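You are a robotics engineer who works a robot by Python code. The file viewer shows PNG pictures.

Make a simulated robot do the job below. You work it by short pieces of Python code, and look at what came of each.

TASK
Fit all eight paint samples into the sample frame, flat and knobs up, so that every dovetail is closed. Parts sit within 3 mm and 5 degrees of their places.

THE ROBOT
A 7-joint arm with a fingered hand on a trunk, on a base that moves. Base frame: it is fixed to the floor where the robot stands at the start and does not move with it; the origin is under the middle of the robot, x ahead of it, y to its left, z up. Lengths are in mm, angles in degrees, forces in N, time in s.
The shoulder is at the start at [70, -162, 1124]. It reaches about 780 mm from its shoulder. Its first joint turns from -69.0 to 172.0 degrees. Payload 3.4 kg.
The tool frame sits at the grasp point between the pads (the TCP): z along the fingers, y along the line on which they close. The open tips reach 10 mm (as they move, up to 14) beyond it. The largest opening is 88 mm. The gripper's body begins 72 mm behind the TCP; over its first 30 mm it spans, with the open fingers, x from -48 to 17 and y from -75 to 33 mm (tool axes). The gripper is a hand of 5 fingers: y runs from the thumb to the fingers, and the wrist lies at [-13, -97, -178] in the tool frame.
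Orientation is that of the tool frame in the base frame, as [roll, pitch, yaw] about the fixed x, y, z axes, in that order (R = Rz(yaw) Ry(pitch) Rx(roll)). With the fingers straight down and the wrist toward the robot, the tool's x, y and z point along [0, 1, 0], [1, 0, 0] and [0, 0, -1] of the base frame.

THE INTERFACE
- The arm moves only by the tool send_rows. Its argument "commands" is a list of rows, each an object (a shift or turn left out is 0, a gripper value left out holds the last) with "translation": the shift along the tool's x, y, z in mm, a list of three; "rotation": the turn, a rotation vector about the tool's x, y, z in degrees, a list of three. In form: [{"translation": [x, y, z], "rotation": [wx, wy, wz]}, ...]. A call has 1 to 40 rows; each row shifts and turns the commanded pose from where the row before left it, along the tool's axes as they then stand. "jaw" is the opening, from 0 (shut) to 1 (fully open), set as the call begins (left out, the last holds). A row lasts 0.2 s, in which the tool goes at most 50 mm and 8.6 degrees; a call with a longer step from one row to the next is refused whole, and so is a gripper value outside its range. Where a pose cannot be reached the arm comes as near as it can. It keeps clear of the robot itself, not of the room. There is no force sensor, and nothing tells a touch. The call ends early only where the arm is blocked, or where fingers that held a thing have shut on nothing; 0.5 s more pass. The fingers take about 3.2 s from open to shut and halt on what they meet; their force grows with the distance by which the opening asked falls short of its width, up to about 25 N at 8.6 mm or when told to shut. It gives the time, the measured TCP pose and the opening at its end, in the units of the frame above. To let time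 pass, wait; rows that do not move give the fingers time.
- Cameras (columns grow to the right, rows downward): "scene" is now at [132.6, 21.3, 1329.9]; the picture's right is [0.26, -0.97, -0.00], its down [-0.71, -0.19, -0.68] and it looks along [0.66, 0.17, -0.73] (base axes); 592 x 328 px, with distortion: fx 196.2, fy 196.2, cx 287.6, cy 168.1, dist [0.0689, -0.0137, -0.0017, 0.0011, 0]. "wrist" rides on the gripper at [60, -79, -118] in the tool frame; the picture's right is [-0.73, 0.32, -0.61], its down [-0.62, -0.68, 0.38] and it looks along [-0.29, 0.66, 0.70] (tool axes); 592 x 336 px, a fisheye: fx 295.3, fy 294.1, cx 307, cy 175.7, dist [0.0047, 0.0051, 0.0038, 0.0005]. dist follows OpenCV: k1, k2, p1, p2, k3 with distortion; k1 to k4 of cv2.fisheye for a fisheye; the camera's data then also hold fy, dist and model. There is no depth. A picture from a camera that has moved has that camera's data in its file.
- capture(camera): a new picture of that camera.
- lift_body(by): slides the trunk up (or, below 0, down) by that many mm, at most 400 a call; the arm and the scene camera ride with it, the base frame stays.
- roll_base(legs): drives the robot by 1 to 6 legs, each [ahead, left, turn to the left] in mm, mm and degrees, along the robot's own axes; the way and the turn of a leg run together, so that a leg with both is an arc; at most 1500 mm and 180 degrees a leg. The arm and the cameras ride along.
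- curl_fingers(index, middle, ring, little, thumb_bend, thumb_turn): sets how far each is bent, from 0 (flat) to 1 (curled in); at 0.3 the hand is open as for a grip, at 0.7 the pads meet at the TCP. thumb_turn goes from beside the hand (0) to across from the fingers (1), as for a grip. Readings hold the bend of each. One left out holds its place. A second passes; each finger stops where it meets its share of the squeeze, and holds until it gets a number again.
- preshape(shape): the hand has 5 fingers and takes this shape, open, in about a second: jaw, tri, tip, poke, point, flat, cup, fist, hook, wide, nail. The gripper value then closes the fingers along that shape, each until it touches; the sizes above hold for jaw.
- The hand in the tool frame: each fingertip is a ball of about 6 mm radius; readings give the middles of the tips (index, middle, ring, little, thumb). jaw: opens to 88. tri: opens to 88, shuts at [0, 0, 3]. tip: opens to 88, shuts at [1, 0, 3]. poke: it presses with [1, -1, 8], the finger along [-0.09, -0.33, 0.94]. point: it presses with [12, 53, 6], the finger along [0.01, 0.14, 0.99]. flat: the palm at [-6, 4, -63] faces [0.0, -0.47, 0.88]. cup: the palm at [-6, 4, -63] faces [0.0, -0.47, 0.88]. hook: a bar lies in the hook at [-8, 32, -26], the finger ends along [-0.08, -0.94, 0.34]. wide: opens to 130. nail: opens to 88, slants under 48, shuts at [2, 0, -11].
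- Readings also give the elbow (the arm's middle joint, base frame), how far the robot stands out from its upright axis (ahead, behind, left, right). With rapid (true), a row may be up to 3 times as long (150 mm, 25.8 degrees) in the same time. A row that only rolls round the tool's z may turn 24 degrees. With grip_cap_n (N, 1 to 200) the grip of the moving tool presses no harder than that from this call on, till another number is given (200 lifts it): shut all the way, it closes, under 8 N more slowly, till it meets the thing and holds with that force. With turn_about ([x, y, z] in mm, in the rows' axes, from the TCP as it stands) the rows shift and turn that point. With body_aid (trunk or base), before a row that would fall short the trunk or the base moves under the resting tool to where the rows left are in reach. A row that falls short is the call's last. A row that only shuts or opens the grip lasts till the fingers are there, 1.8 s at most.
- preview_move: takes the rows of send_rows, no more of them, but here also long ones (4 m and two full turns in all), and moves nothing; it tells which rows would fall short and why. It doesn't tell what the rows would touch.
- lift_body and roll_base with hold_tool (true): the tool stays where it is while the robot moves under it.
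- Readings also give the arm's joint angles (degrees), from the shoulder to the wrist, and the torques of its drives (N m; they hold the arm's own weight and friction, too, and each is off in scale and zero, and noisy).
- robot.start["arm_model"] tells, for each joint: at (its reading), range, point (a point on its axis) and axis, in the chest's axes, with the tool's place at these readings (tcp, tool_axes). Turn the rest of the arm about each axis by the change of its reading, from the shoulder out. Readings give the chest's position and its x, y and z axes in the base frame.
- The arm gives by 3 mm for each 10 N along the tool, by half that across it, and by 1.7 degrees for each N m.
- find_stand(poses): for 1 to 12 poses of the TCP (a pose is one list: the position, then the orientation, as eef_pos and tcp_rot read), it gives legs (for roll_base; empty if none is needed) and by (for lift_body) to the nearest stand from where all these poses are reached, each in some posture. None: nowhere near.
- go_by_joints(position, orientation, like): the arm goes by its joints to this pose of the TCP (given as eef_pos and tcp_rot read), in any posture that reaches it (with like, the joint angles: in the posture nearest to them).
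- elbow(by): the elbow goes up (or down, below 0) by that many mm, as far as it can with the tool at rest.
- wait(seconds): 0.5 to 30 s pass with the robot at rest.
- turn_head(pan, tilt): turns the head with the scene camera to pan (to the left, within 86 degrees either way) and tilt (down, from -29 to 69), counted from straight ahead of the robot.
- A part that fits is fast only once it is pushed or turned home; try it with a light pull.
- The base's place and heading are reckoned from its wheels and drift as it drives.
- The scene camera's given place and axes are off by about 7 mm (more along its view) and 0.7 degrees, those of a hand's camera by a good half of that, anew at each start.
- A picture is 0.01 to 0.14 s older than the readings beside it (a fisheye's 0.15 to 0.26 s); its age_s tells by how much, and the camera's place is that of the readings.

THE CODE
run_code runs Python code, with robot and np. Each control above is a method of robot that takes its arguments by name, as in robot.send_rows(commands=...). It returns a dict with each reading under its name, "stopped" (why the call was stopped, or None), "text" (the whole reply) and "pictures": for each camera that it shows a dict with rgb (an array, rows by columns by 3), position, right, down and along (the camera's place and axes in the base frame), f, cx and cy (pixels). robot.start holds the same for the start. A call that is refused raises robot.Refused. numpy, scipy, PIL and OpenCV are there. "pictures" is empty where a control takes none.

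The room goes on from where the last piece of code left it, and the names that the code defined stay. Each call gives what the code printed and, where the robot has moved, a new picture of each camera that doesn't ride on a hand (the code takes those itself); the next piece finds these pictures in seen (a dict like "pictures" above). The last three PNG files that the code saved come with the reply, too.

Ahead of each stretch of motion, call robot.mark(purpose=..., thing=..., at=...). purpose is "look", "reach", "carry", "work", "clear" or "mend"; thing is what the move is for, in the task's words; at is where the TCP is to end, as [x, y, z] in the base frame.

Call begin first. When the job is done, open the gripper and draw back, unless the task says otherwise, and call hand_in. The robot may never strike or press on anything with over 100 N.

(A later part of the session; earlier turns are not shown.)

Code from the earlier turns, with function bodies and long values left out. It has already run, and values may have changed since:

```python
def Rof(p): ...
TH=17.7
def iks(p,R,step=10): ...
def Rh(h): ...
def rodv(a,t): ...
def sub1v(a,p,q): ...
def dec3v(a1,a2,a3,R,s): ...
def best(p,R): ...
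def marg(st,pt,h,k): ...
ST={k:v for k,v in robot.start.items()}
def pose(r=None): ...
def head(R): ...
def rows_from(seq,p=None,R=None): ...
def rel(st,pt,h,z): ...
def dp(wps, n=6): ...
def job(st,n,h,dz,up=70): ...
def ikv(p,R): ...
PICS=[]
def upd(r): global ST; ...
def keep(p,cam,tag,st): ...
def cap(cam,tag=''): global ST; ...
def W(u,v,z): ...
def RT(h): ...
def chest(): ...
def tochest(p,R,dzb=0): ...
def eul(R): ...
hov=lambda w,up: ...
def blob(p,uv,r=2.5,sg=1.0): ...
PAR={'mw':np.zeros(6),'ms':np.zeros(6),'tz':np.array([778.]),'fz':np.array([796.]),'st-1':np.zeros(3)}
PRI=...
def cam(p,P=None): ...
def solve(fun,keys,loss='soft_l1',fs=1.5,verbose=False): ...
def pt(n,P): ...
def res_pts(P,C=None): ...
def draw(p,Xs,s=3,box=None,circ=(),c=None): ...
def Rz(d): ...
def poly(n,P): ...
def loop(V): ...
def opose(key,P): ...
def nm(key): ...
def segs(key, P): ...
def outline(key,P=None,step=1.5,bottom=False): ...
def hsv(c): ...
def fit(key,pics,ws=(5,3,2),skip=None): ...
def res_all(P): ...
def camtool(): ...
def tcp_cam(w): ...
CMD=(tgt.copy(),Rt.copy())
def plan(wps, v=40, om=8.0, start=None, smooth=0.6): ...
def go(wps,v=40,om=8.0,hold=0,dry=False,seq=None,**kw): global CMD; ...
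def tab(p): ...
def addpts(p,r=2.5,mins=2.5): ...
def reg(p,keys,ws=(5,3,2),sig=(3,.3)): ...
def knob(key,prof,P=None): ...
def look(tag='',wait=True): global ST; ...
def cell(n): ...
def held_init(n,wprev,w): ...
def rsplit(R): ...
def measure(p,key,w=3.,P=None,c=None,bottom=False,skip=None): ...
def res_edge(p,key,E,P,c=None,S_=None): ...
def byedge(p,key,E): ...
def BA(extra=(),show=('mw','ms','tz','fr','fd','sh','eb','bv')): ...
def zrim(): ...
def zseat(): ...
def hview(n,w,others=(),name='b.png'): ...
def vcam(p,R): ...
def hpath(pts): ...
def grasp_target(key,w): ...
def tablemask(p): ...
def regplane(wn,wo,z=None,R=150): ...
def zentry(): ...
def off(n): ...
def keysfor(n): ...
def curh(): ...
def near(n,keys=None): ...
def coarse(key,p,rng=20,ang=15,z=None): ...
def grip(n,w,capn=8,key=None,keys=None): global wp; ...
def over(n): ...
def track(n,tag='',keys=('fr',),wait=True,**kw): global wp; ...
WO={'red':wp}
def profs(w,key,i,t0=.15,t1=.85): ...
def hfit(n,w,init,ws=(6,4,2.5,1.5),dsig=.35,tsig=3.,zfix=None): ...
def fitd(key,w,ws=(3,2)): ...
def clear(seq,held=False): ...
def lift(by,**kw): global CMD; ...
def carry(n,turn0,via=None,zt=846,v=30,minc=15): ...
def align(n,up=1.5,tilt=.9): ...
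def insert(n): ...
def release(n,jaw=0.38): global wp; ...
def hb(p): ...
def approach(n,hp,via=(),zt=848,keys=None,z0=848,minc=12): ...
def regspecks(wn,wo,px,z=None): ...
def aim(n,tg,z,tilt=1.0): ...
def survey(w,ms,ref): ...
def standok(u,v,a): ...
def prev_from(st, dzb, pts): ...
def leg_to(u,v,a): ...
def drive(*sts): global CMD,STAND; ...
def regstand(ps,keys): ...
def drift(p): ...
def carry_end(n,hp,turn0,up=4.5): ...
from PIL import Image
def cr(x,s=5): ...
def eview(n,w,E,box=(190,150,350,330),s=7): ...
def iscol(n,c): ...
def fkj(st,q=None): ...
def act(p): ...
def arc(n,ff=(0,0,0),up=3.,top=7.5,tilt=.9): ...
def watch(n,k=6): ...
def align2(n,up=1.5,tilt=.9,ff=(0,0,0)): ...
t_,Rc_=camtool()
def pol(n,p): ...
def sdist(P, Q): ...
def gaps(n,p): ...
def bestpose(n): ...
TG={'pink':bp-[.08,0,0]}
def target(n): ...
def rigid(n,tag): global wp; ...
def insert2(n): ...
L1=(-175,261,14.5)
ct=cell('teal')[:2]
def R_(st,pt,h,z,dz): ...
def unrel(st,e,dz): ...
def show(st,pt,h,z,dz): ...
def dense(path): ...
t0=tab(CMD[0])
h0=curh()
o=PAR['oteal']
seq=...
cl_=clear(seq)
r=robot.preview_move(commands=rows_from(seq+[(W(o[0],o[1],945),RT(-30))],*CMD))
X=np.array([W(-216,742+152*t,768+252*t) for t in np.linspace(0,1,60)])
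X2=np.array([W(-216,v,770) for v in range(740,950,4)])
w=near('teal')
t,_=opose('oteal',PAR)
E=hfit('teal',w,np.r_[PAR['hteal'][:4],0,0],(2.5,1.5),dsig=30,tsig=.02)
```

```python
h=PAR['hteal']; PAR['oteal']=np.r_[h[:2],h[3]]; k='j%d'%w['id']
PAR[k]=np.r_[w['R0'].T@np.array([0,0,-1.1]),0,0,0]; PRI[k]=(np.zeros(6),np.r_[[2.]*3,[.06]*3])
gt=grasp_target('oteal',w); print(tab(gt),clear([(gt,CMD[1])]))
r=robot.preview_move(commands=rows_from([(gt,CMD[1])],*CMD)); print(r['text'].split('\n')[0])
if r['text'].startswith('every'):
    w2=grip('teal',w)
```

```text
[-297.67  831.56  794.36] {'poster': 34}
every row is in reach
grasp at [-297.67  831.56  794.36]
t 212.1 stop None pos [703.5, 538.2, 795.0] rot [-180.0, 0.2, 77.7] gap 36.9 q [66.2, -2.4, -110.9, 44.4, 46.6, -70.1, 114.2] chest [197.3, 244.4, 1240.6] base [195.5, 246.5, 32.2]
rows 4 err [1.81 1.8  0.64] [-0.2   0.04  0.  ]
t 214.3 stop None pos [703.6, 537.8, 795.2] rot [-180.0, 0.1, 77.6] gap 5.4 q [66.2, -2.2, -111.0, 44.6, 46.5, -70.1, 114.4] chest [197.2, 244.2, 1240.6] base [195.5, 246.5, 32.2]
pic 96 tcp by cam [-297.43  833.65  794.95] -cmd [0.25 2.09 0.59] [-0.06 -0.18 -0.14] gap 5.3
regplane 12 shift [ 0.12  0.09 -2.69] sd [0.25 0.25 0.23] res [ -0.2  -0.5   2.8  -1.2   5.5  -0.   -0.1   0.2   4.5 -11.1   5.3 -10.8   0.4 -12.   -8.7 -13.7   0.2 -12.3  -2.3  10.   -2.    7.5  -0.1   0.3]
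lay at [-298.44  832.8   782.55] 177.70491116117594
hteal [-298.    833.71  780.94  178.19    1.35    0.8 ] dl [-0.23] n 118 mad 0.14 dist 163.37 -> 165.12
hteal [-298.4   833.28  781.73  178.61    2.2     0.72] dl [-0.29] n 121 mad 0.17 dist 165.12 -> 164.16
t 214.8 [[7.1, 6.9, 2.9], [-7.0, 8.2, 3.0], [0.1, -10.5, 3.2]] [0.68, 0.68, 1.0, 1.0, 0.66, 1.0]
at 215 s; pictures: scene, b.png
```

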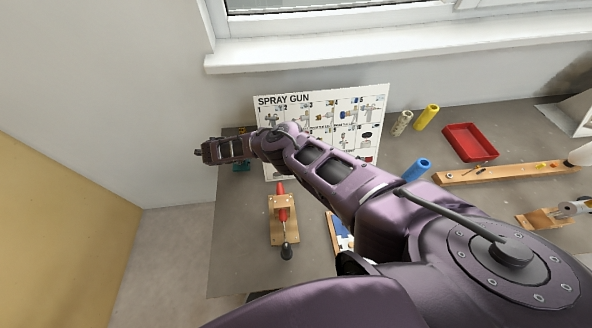

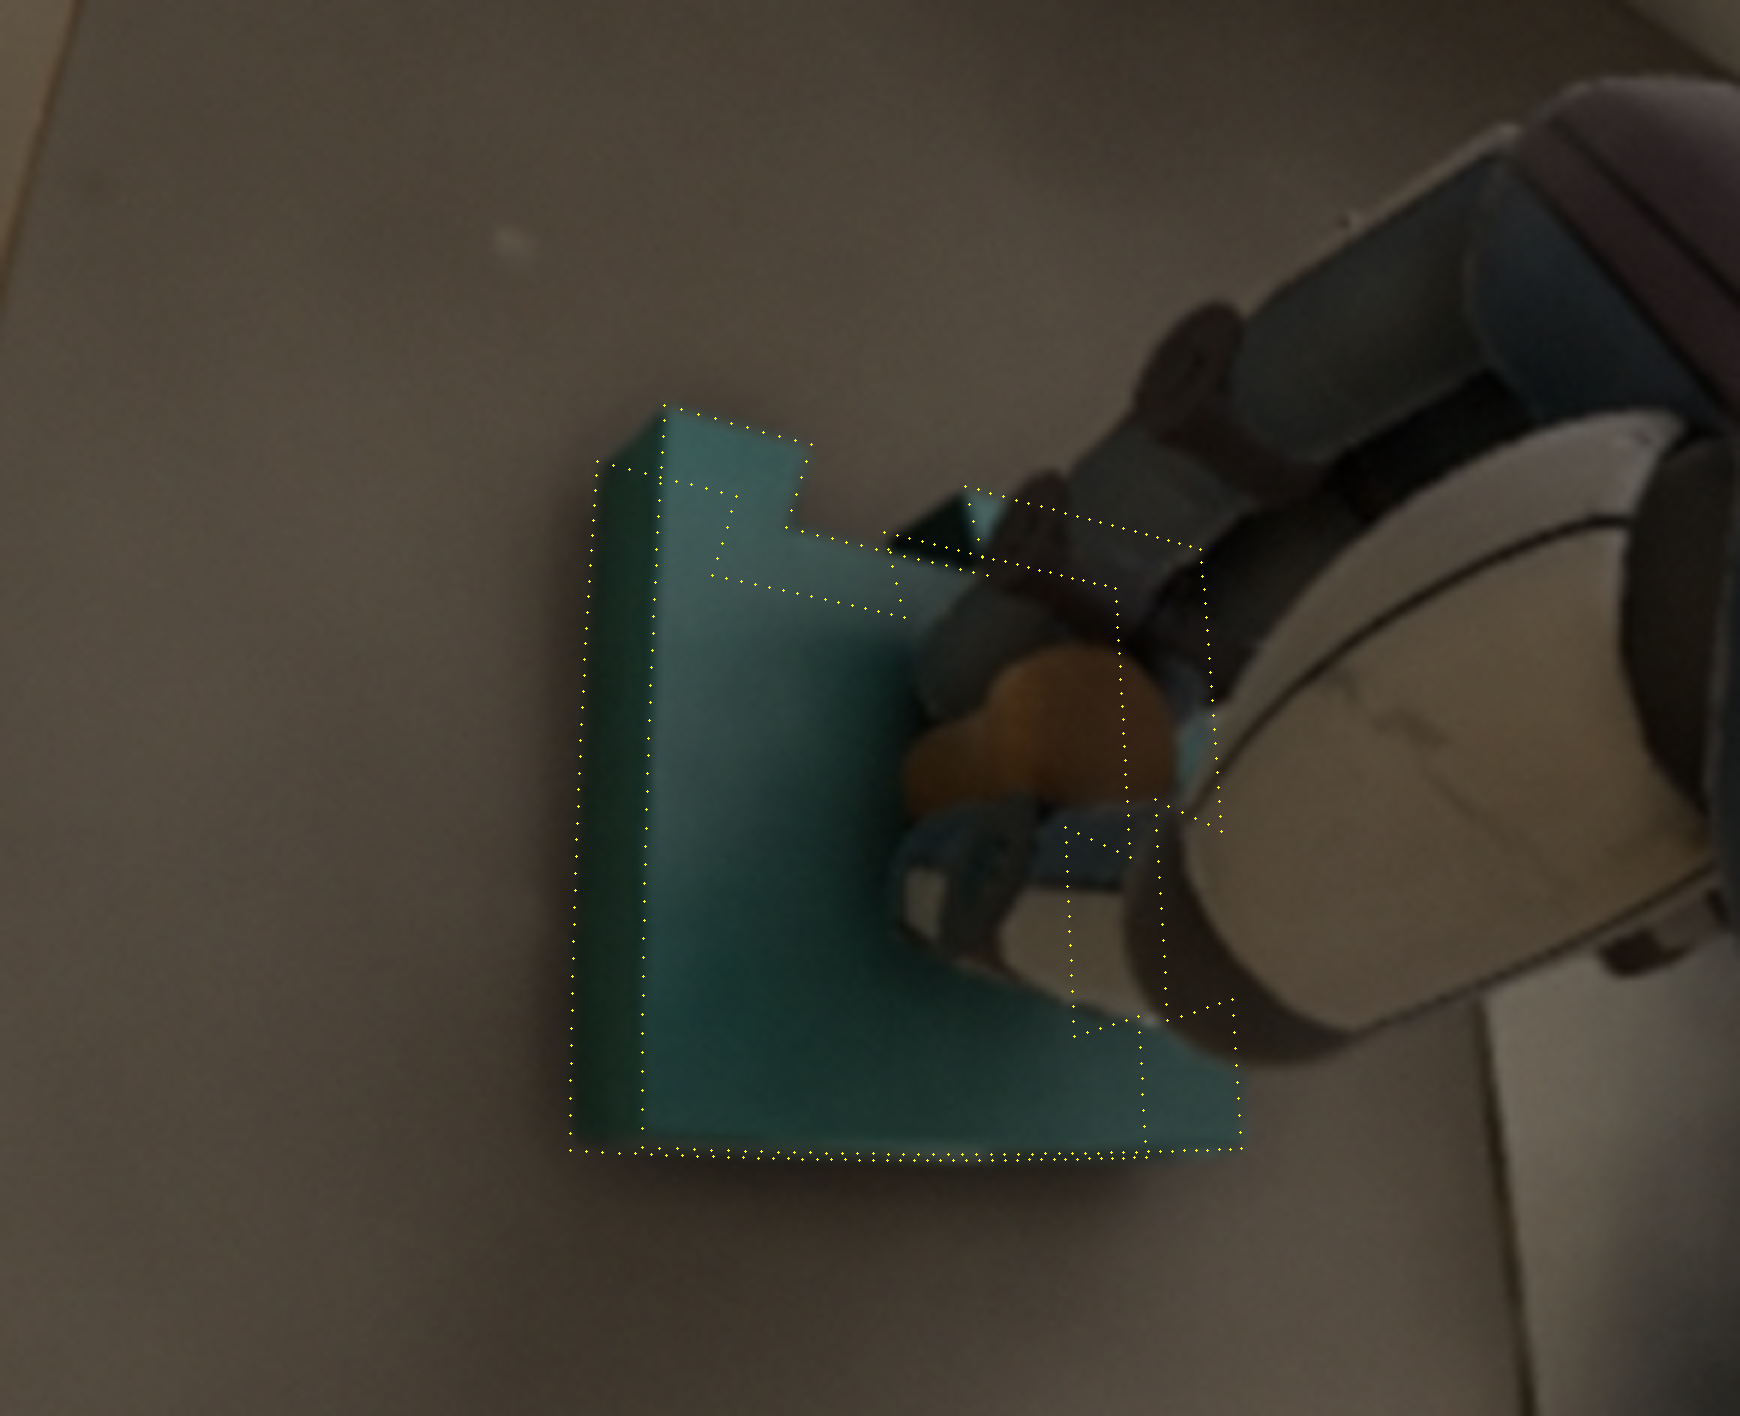

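```python
PAR['j96']=np.r_[w2['R0'].T@np.array([0,0,-1.1]),0,0,0]
E=hfit('teal',w2,np.r_[-298.1,833.6,782.5,178.2,0,0],(4,2.5,1.5),dsig=30,tsig=.05)
E=hfit('teal',w2,PAR['hteal'],(2.5,1.5),dsig=30,tsig=.05)
Image.fromarray(eview('teal',w2,E,(190,150,360,320))).save('b.png')
t0=tab(CMD[0]); L2=(50,222,14.5)
p1=[(*t0[:2],835,-30),(-298,775,925,2),(-200,720,942,52),(-105,695,935,88)]
p2=[(*(np.array(p1[-1][:2])+np.array(L2[:2])-L1[:2]),935,88),(218,556,862,148),(*ct,820,151.3),(*ct,803,151.3)]
print(clear(dense([(*t0,-30)]+p1+p2),True))
CZ=1241
v,o=dp([R_(L1,p[:2],p[3],p[2],0) for p in p1]+[R_(L2,p[:2],p[3],p[2],0) for p in p2[1:]]); print(v,o[-1,:7].round(0))
print(prev_from(L2,0,[(*p,L1,0) for p in p1]+p2[1:]+[(*ct,815,160)]))
```

```text
hteal [-297.56  834.38  781.55  177.5     0.01    0.05] dl [-0.13] n 121 mad 0.25 dist 165.14 -> 166.39
hteal [-297.59  834.33  781.61  177.52    0.02    0.11] dl [-0.13] n 119 mad 0.23 dist 166.39 -> 166.31
{'sleeve': 66, 'block': 31, 'rhandle': 41, 'poster': 30}
13.76059567246049 [  60.   65. -108.  101.  109.  -59. -116.]
('every row is in reach', [0, 1, 2, 3, 4, 5, 6, 7])
at 215 s; pictures: scene, b.png
```

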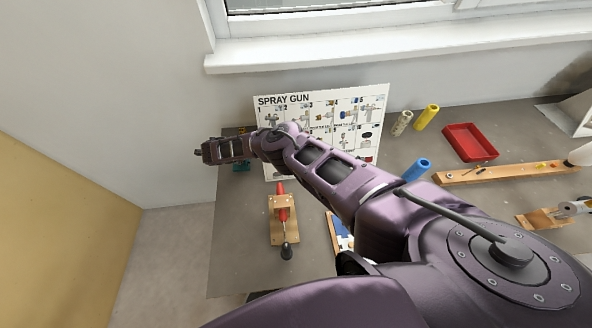

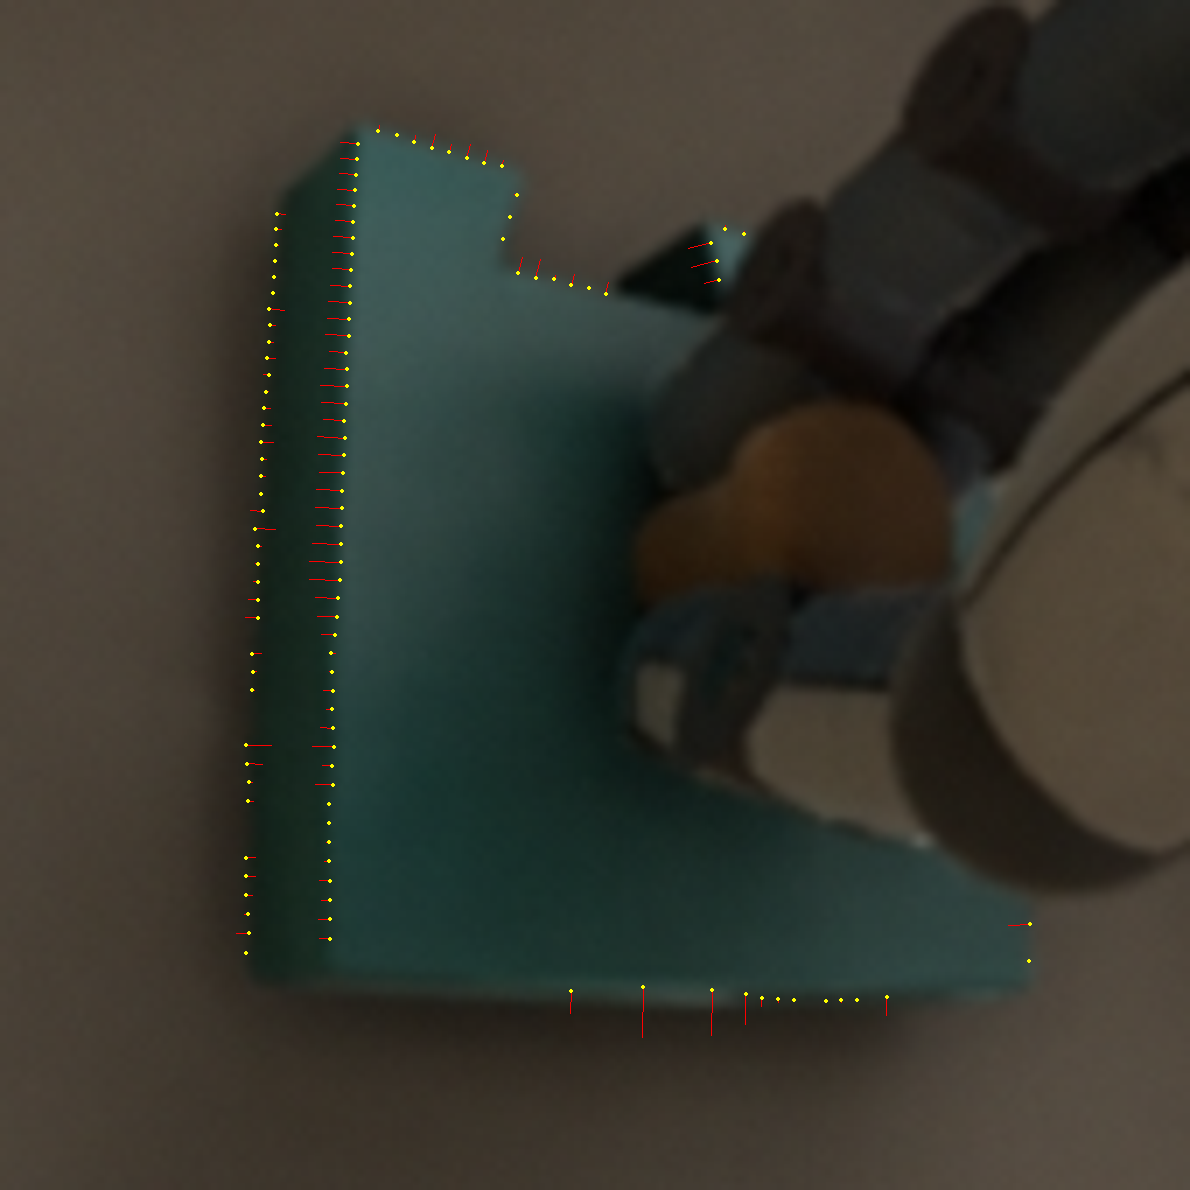

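```python
cp0=tab(cam(w2)['position']); h=PAR['hteal']; d=h[:3]-cp0; h[:3]=cp0+d/np.linalg.norm(d)*165.7
seq=plan(hpath([(*t0[:2],812,-30)]),v=10); seq+=plan(hpath(p1),v=30,om=8.4,start=seq[-1])
cl_=clear(seq,True); r=robot.preview_move(commands=rows_from(seq,*CMD)); print(len(seq),cl_,r['text'].split('\n')[0])
if r['text'].startswith('every') and min(cl_.values())>20:
    robot.mark(purpose='carry',thing='teal paint sample',at=[float(x) for x in W(*ct,803)])
    go(None,seq=seq)
    if ST['finger_gap']>1.5 and standok(*L2):
        drive(L2)
        w=look('teal at L2'); s=cap('scene','L2')
        Image.fromarray(draw(w,[(outline(k,step=3),(0,255,255)) for k in keysfor('teal')],3)).save('a.png')
        Image.fromarray(draw(s,[(outline(k,step=3),(0,255,255)) for k in ['fr']],3)).save('b.png')
```

```text
19 {'block': 31, 'rhandle': 40, 'poster': 30} every row is in reach
t 219.3 stop None pos [633.3, 314.2, 936.5] rot [-179.9, 0.0, -164.0] gap 4.8 q [99.5, 63.3, -129.8, 114.0, 109.0, -27.9, -43.5] chest [198.1, 242.6, 1242.2] base [195.5, 246.5, 32.2]
rows 19 err [3.12 2.87 1.5 ] [-0.1  -0.03  0.3 ]
leg [-94.37499006815582, -208.40104639760818, 0.0]
t 221.5 stop None pos [662.1, 86.6, 935.7] rot [-179.9, 0.0, -164.1] gap 4.8 q [99.5, 63.3, -129.8, 114.0, 108.9, -27.9, -43.4] chest [228.2, 16.2, 1241.8] base [221.9, 19.5, 32.1]
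base [ 48.89 217.32] 14.400000000000002 err [5.41 3.03 0.7 ] [-0.1  -0.03  0.3 ]
pic 97 tcp by cam [118.94 657.11 935.11] -cmd [-1.1   6.1   0.11] [-0.03 -0.11  0.27] gap 4.8
at 222 s; pictures: scene, a.png, b.png
```

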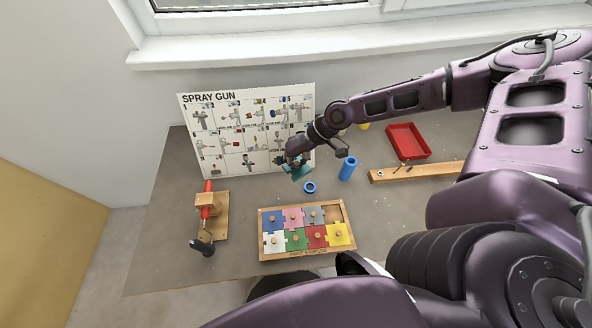

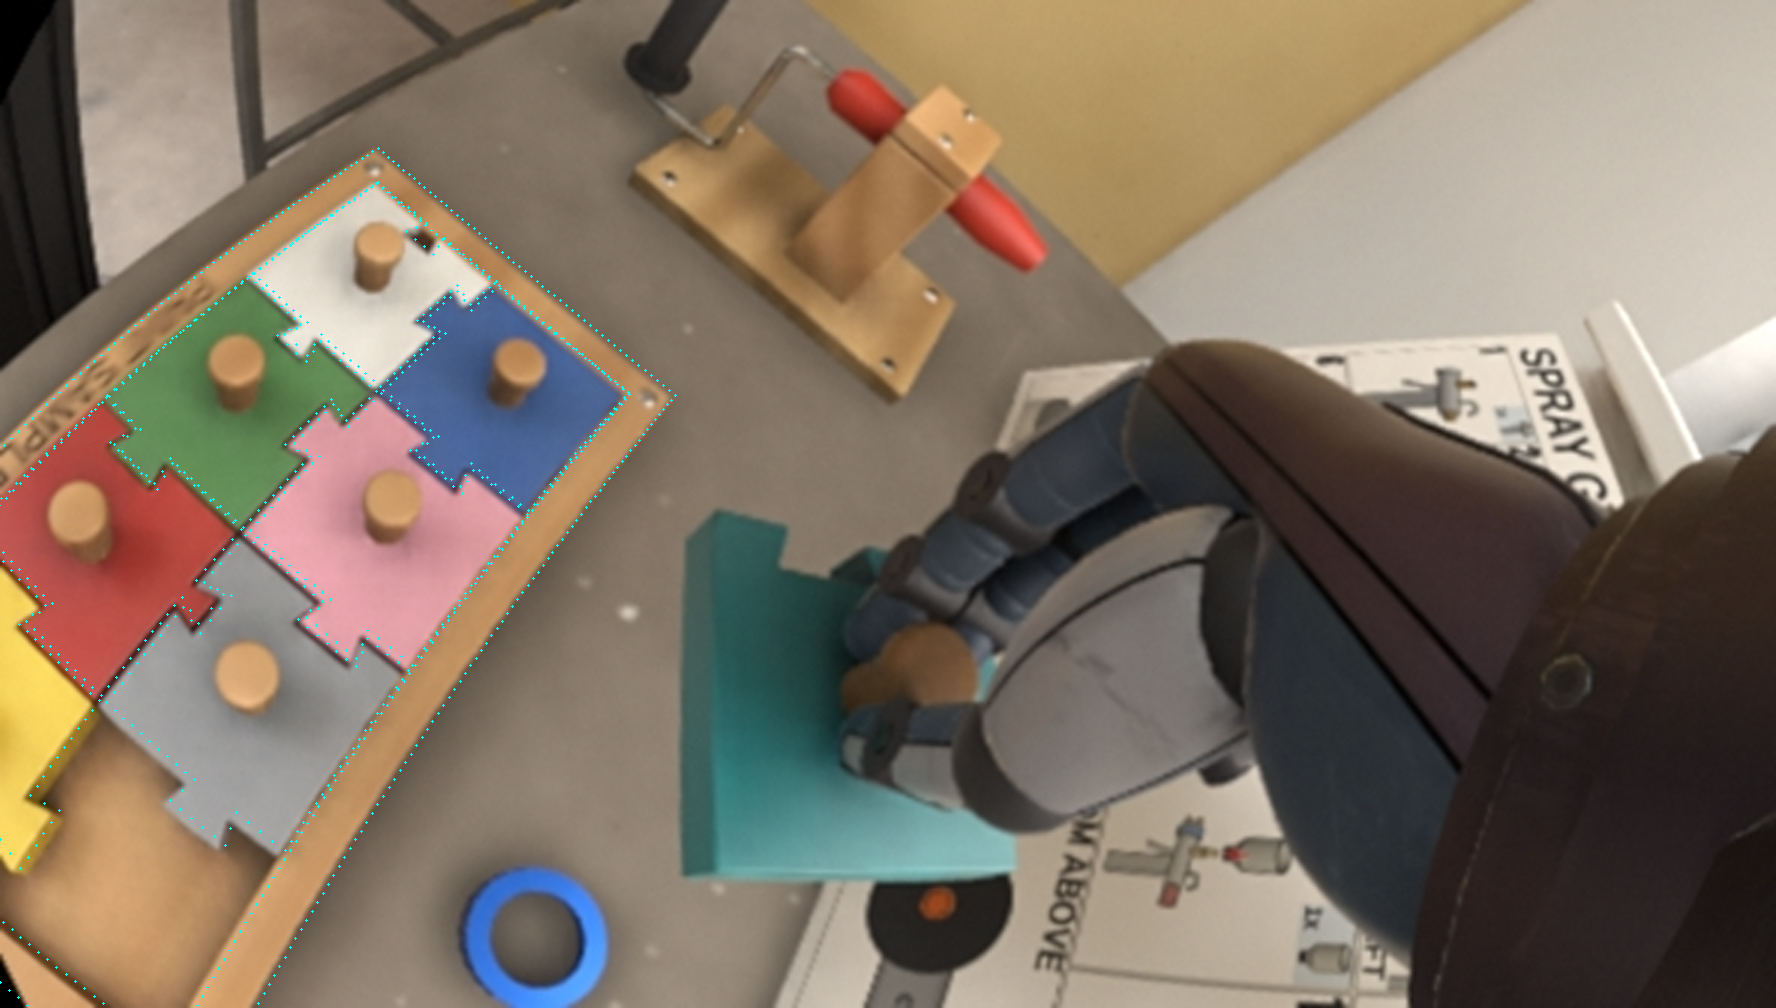

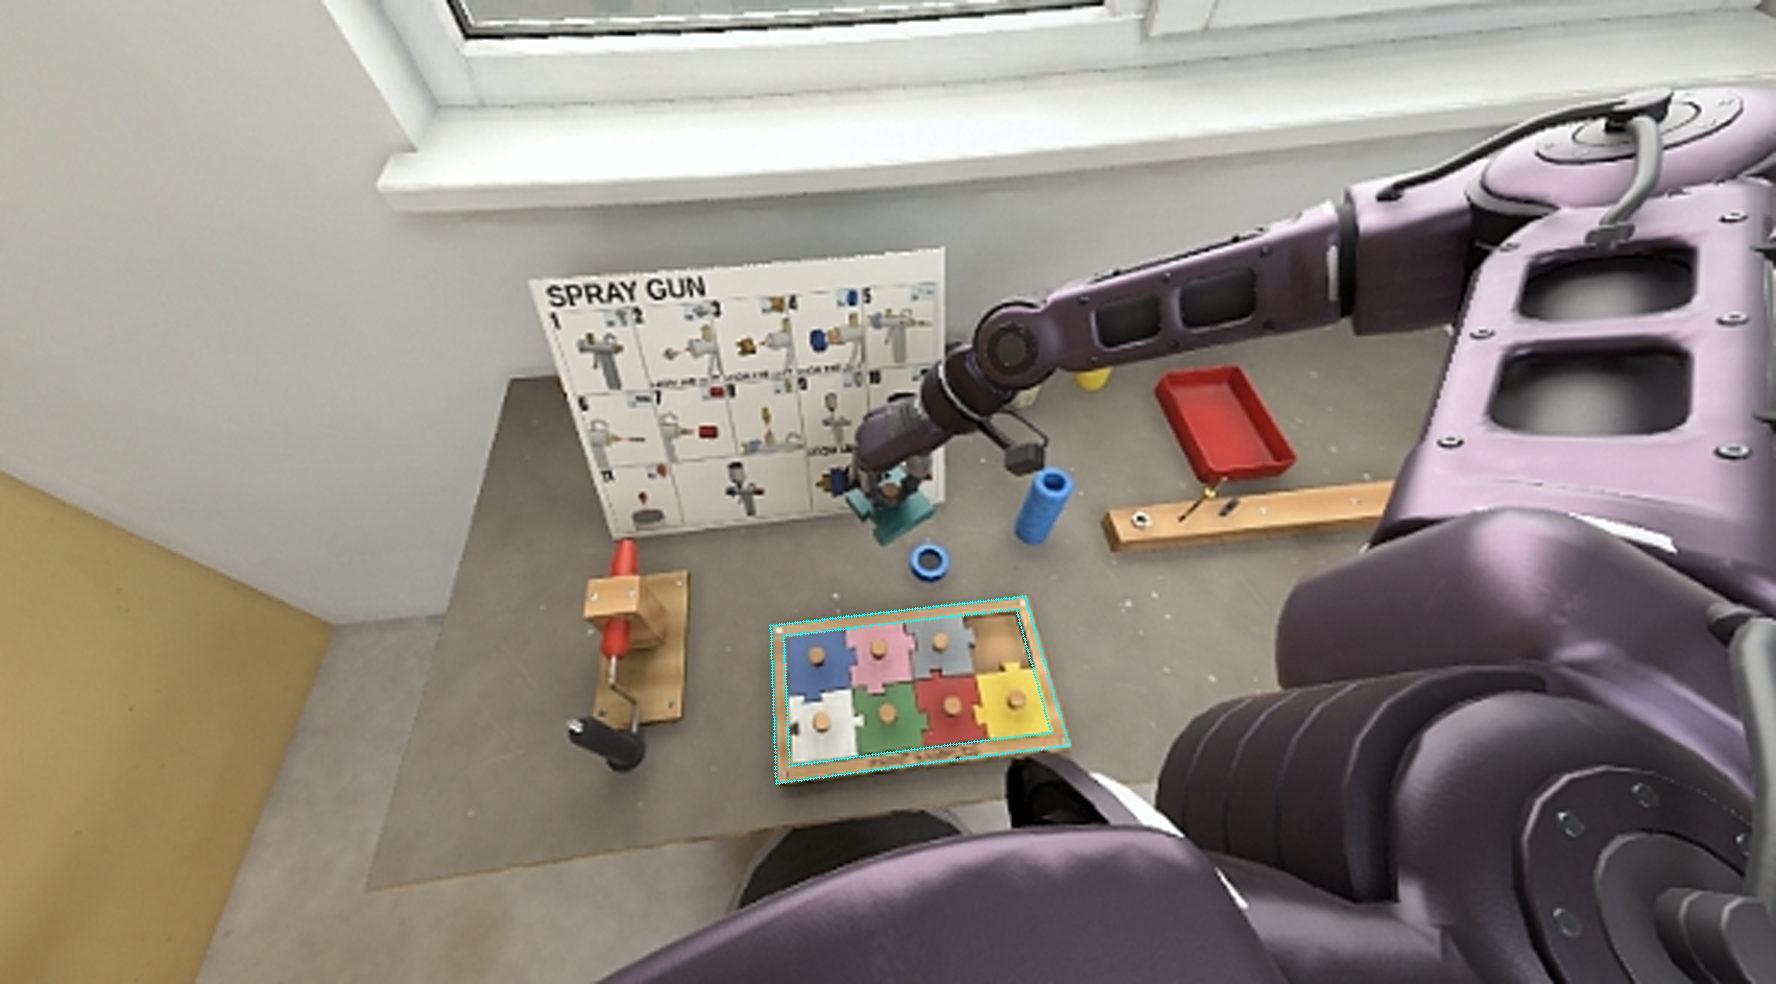

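```python
regstand([w,s],keysfor('teal'))
i0=held_init('teal',w2,w); print('rigid',i0)
for ds in(30,.4):
    E=hfit('teal',w,i0,(7,5,4,2.5,1.5,1.5),dsig=ds)
wp=w
Image.fromarray(eview('teal',w,E,(190,150,360,320))).save('b.png')
for m in('grey','yellow','red'): print(m,PAR['s'+m]-cell(m))
fitd('sgrey',w,(2.5,1.5))
bt=bestpose('teal')
print(drift(CMD[0]),tab(CMD[0]),curh(),carry_end('teal',curh(),63))
```

```text
st2 [1.56 1.78 0.31] [0.84 1.   0.08] [array([ 0.44,  0.02,  0.43, -0.08, -0.17,  0.02]), array([ 0.45,  0.49,  0.07, -0.01,  0.04,  0.01])] mad 0.13419349815988954
rigid [115.5  660.1  922.98 -63.98  -0.43  -0.33]
hteal [115.57 660.42 922.76 -62.58   0.22  -1.  ] dl [-0.] n 117 mad 0.15 dist 165.70 -> 165.96
hteal [115.68 660.35 922.96 -62.6    0.21  -1.02] dl [-0.06] n 118 mad 0.15 dist 165.70 -> 165.72
grey [ 0.96  0.26 -0.27]
yellow [ 0.53 -0.69  0.  ]
red [-0.05 -0.7  -0.63]
sgrey [158.05 548.55  -0.74] off cell [ 0.97  0.45 -0.25] sd [0.04 0.04 0.09] dl [0.12] n 109
teal best off cell [ 0.49 -0.25 -0.  ] {'yellow': np.float64(1.021051354534668), 'grey': np.float64(0.6537367394410036), 'fr': np.float64(0.6557466168269173)}
[-3.6   2.41  0.  ] [120.04 651.01 935.  ] 87.89999999999998 [229.65 543.22 821.35 149.97]
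at 222 s; pictures: b.png
```

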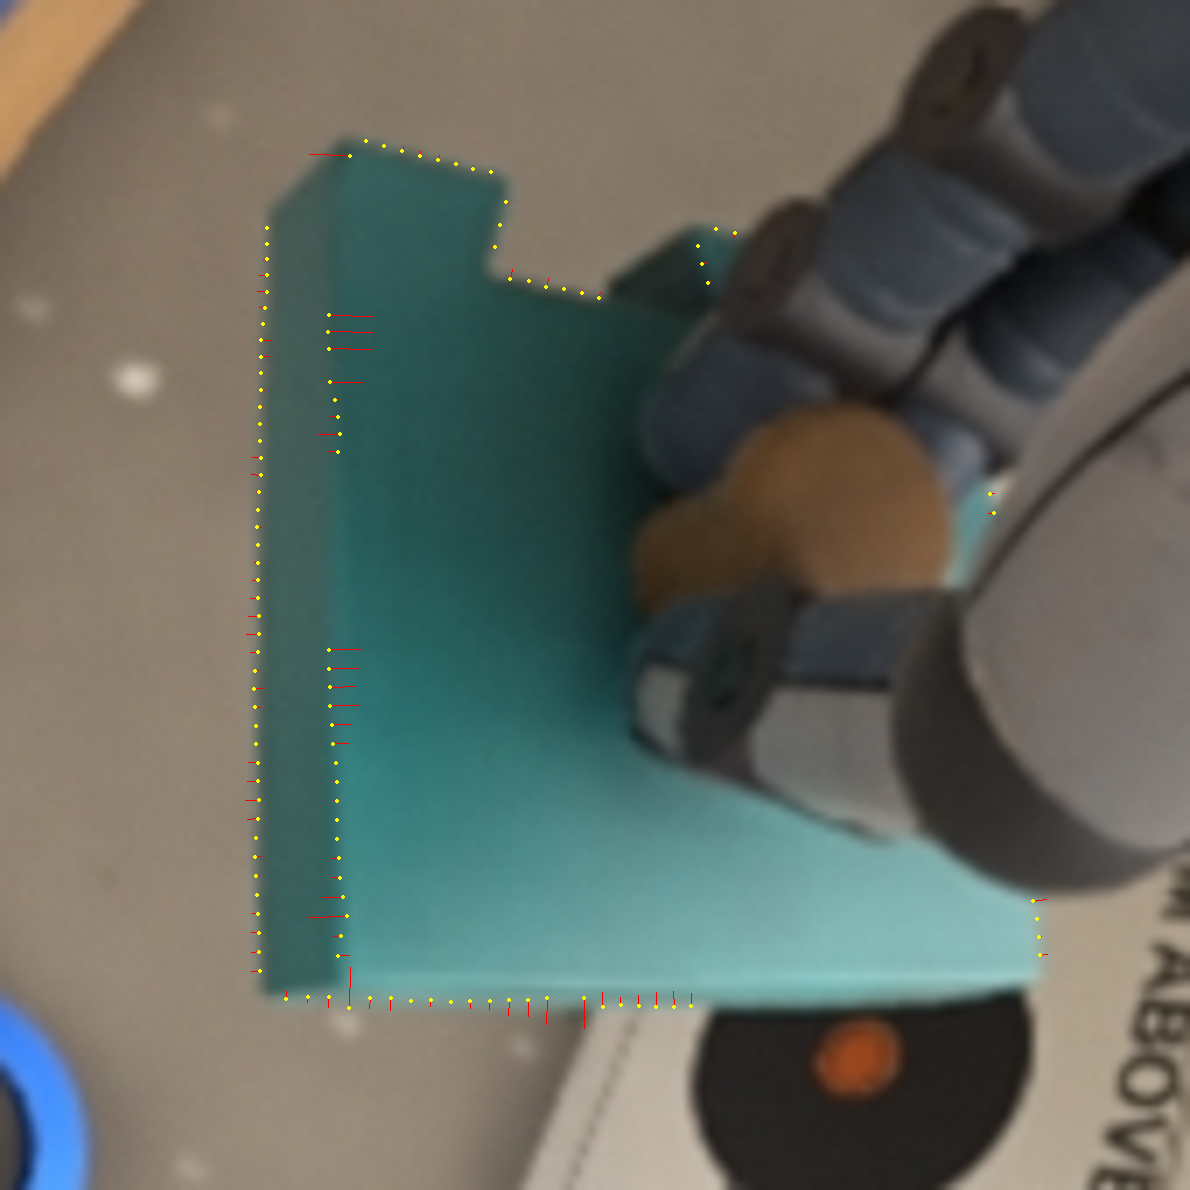

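```python
TG['teal']=bt
c=cam(w); Rt=Rof(c)@Rc_.T; Pt=tab(c['position']-Rt@t_); h=PAR['hteal']
din=h[:3]-Pt; earm=Pt-tab(CMD[0])-drift(CMD[0]); turn=(bt[2]-h[3]); print(din,earm,turn)
print([ (tab(tcp_cam(PICS[i])[0]-PICS[i]['cmd'][0])) for i in(49,50,51,52)])
e=np.r_[bt[:2],zentry()+5]-Rz(turn)@din-drift(W(*bt[:2],800))-(earm+[.7,-1.2,0]); hp=curh()+turn; print(e,hp)
seq=plan(hpath([(e[0]-8,e[1]+7,866,hp-3),(*e,hp)]),v=28,om=8.4)
cl_=clear(seq,True); r=robot.preview_move(commands=rows_from(seq+[(W(e[0],e[1],803),RT(hp))],*CMD)); print(len(seq),cl_,r['text'].split('\n')[0])
print(np.array([np.r_[tab(p),head(R)-TH] for p,R in seq]).round(0))
if r['text'].startswith('every') and min(cl_.values(),default=99)>20:
    go(None,seq=seq); over('teal'); WO['teal']=wp
```

```text
[ -2.29   0.53 -13.39] [1.53 6.39 1.36] 62.10997553392019
[array([ 0.08,  0.42, -0.16]), array([-1.56,  0.72,  1.31]), array([-0.64, -0.4 , -0.02]), array([-0.84,  0.34,  0.24])]
[225.84 540.89 821.85] 150.00997553392017
10 {} every row is in reach
[[127. 644. 930.  92.]
 [140. 630. 921. 100.]
 [153. 616. 911. 108.]
 [167. 602. 902. 116.]
 [180. 588. 893. 124.]
 [194. 573. 883. 132.]
 [207. 559. 874. 140.]
 [218. 548. 860. 147.]
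 [223. 543. 835. 149.]
 [226. 541. 822. 150.]]
t 224.9 stop None pos [591.9, -48.8, 824.7] rot [180.0, 0.0, -102.2] gap 4.0 q [73.4, 65.7, -121.1, 104.3, 113.5, -55.7, -115.8] chest [227.3, 16.8, 1240.9] base [221.9, 19.4, 32.1]
rows 10 err [7.95 1.9  2.85] [-0.   -0.    0.09]
t: 224.9
eef_pos: [591.9, -48.8, 824.7]
tcp_rot: [180.0, 0.0, -102.2]
finger_gap: 4.0
shape: tri
bend: [0.67, 0.68, 1.0, 1.0, 0.66, 1.0]
fingertips: [[8.1, 6.9, 3.9], [-7.0, 8.2, 3.0], [-21.3, -4.2, -54.6], [-31.5, -4.7, -58.8], [0.4, -11.4, 3.2]]
joint angles: [73.4, 65.7, -121.1, 104.3, 113.5, -55.7, -115.8]
joint torques: [8.48, 2.3, 4.26, 0.56, 0.74, -0.24, -0.06]
elbow: [633.1, -236.0, 1185.5]
joints allow a turn about the tool's z of: [70.0, -120.0]
trunk travel left (down, up): [-728.0, 212.0]
robot x, y, heading: [221.9, 19.4, 32.1]
stands out: [404.0, 261.0, 261.0, 507.0]
chest position: [227.3, 16.8, 1240.9]
chest axes: [[0.846, 0.5332, -0.0003], [-0.5332, 0.846, 0.0022], [0.0015, -0.0017, 1.0]]
head pan, tilt: [-22.0, 58.0]
Traceback (most recent call last):
  File "code122", line 10, in <module>
    go(None,seq=seq); over('teal'); WO['teal']=wp
    ~~^^^^^^^^^^^^^^
  File "code21", line 27, in go
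    if r['stopped'] or np.linalg.norm(e)>6 or np.linalg.norm(er)>2.5: print(r['text']); raise RuntimeError('move fell short')
                                                                                        ^^^^^^^^^^^^^^^^^^^^^^^^^^^^^^^^^^^^^
RuntimeError: move fell short
at 225 s; pictures: scene
```

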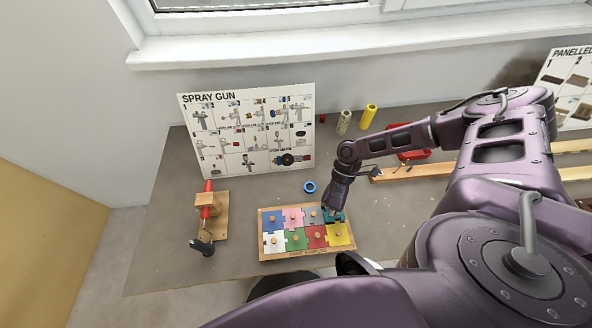

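```python
CMD=(pose()[0]-[0,0,.5],CMD[1])
over('teal'); WO['teal']=wp
E=measure(wp,'hteal',1.5,c=cam(wp),bottom=True); Image.fromarray(eview('teal',wp,E,(190,150,360,320))).save('c.png')
```

```text
pic 99 tcp by cam [225.15 548.52 824.38] -cmd [-1.3  -0.53  0.18] [-0.   -0.01  0.11] gap 4.0
reg 99 shift [ 1.46 -0.48 -0.99] turn [ 0.04 -0.05 -0.02] n 422 mad 0.18
rigid [223.31 551.79 811.51  -0.66   0.87  -0.11]
hteal [223.36 551.85 811.36  -2.07   2.63   0.38] dl [-0.14] n 157 mad 0.14 dist 165.72 -> 165.80
t 225.4 [[8.1, 6.9, 3.9], [-7.0, 8.2, 3.0], [0.4, -11.4, 3.2]] [0.67, 0.68, 1.0, 1.0, 0.66, 1.0]
OFF bottom [-0.23  5.23 -1.59] above entry 6.54 above seat 21.04 tilt [2.63 0.38]
at 225 s; pictures: scene, b.png, a.png, c.png
```

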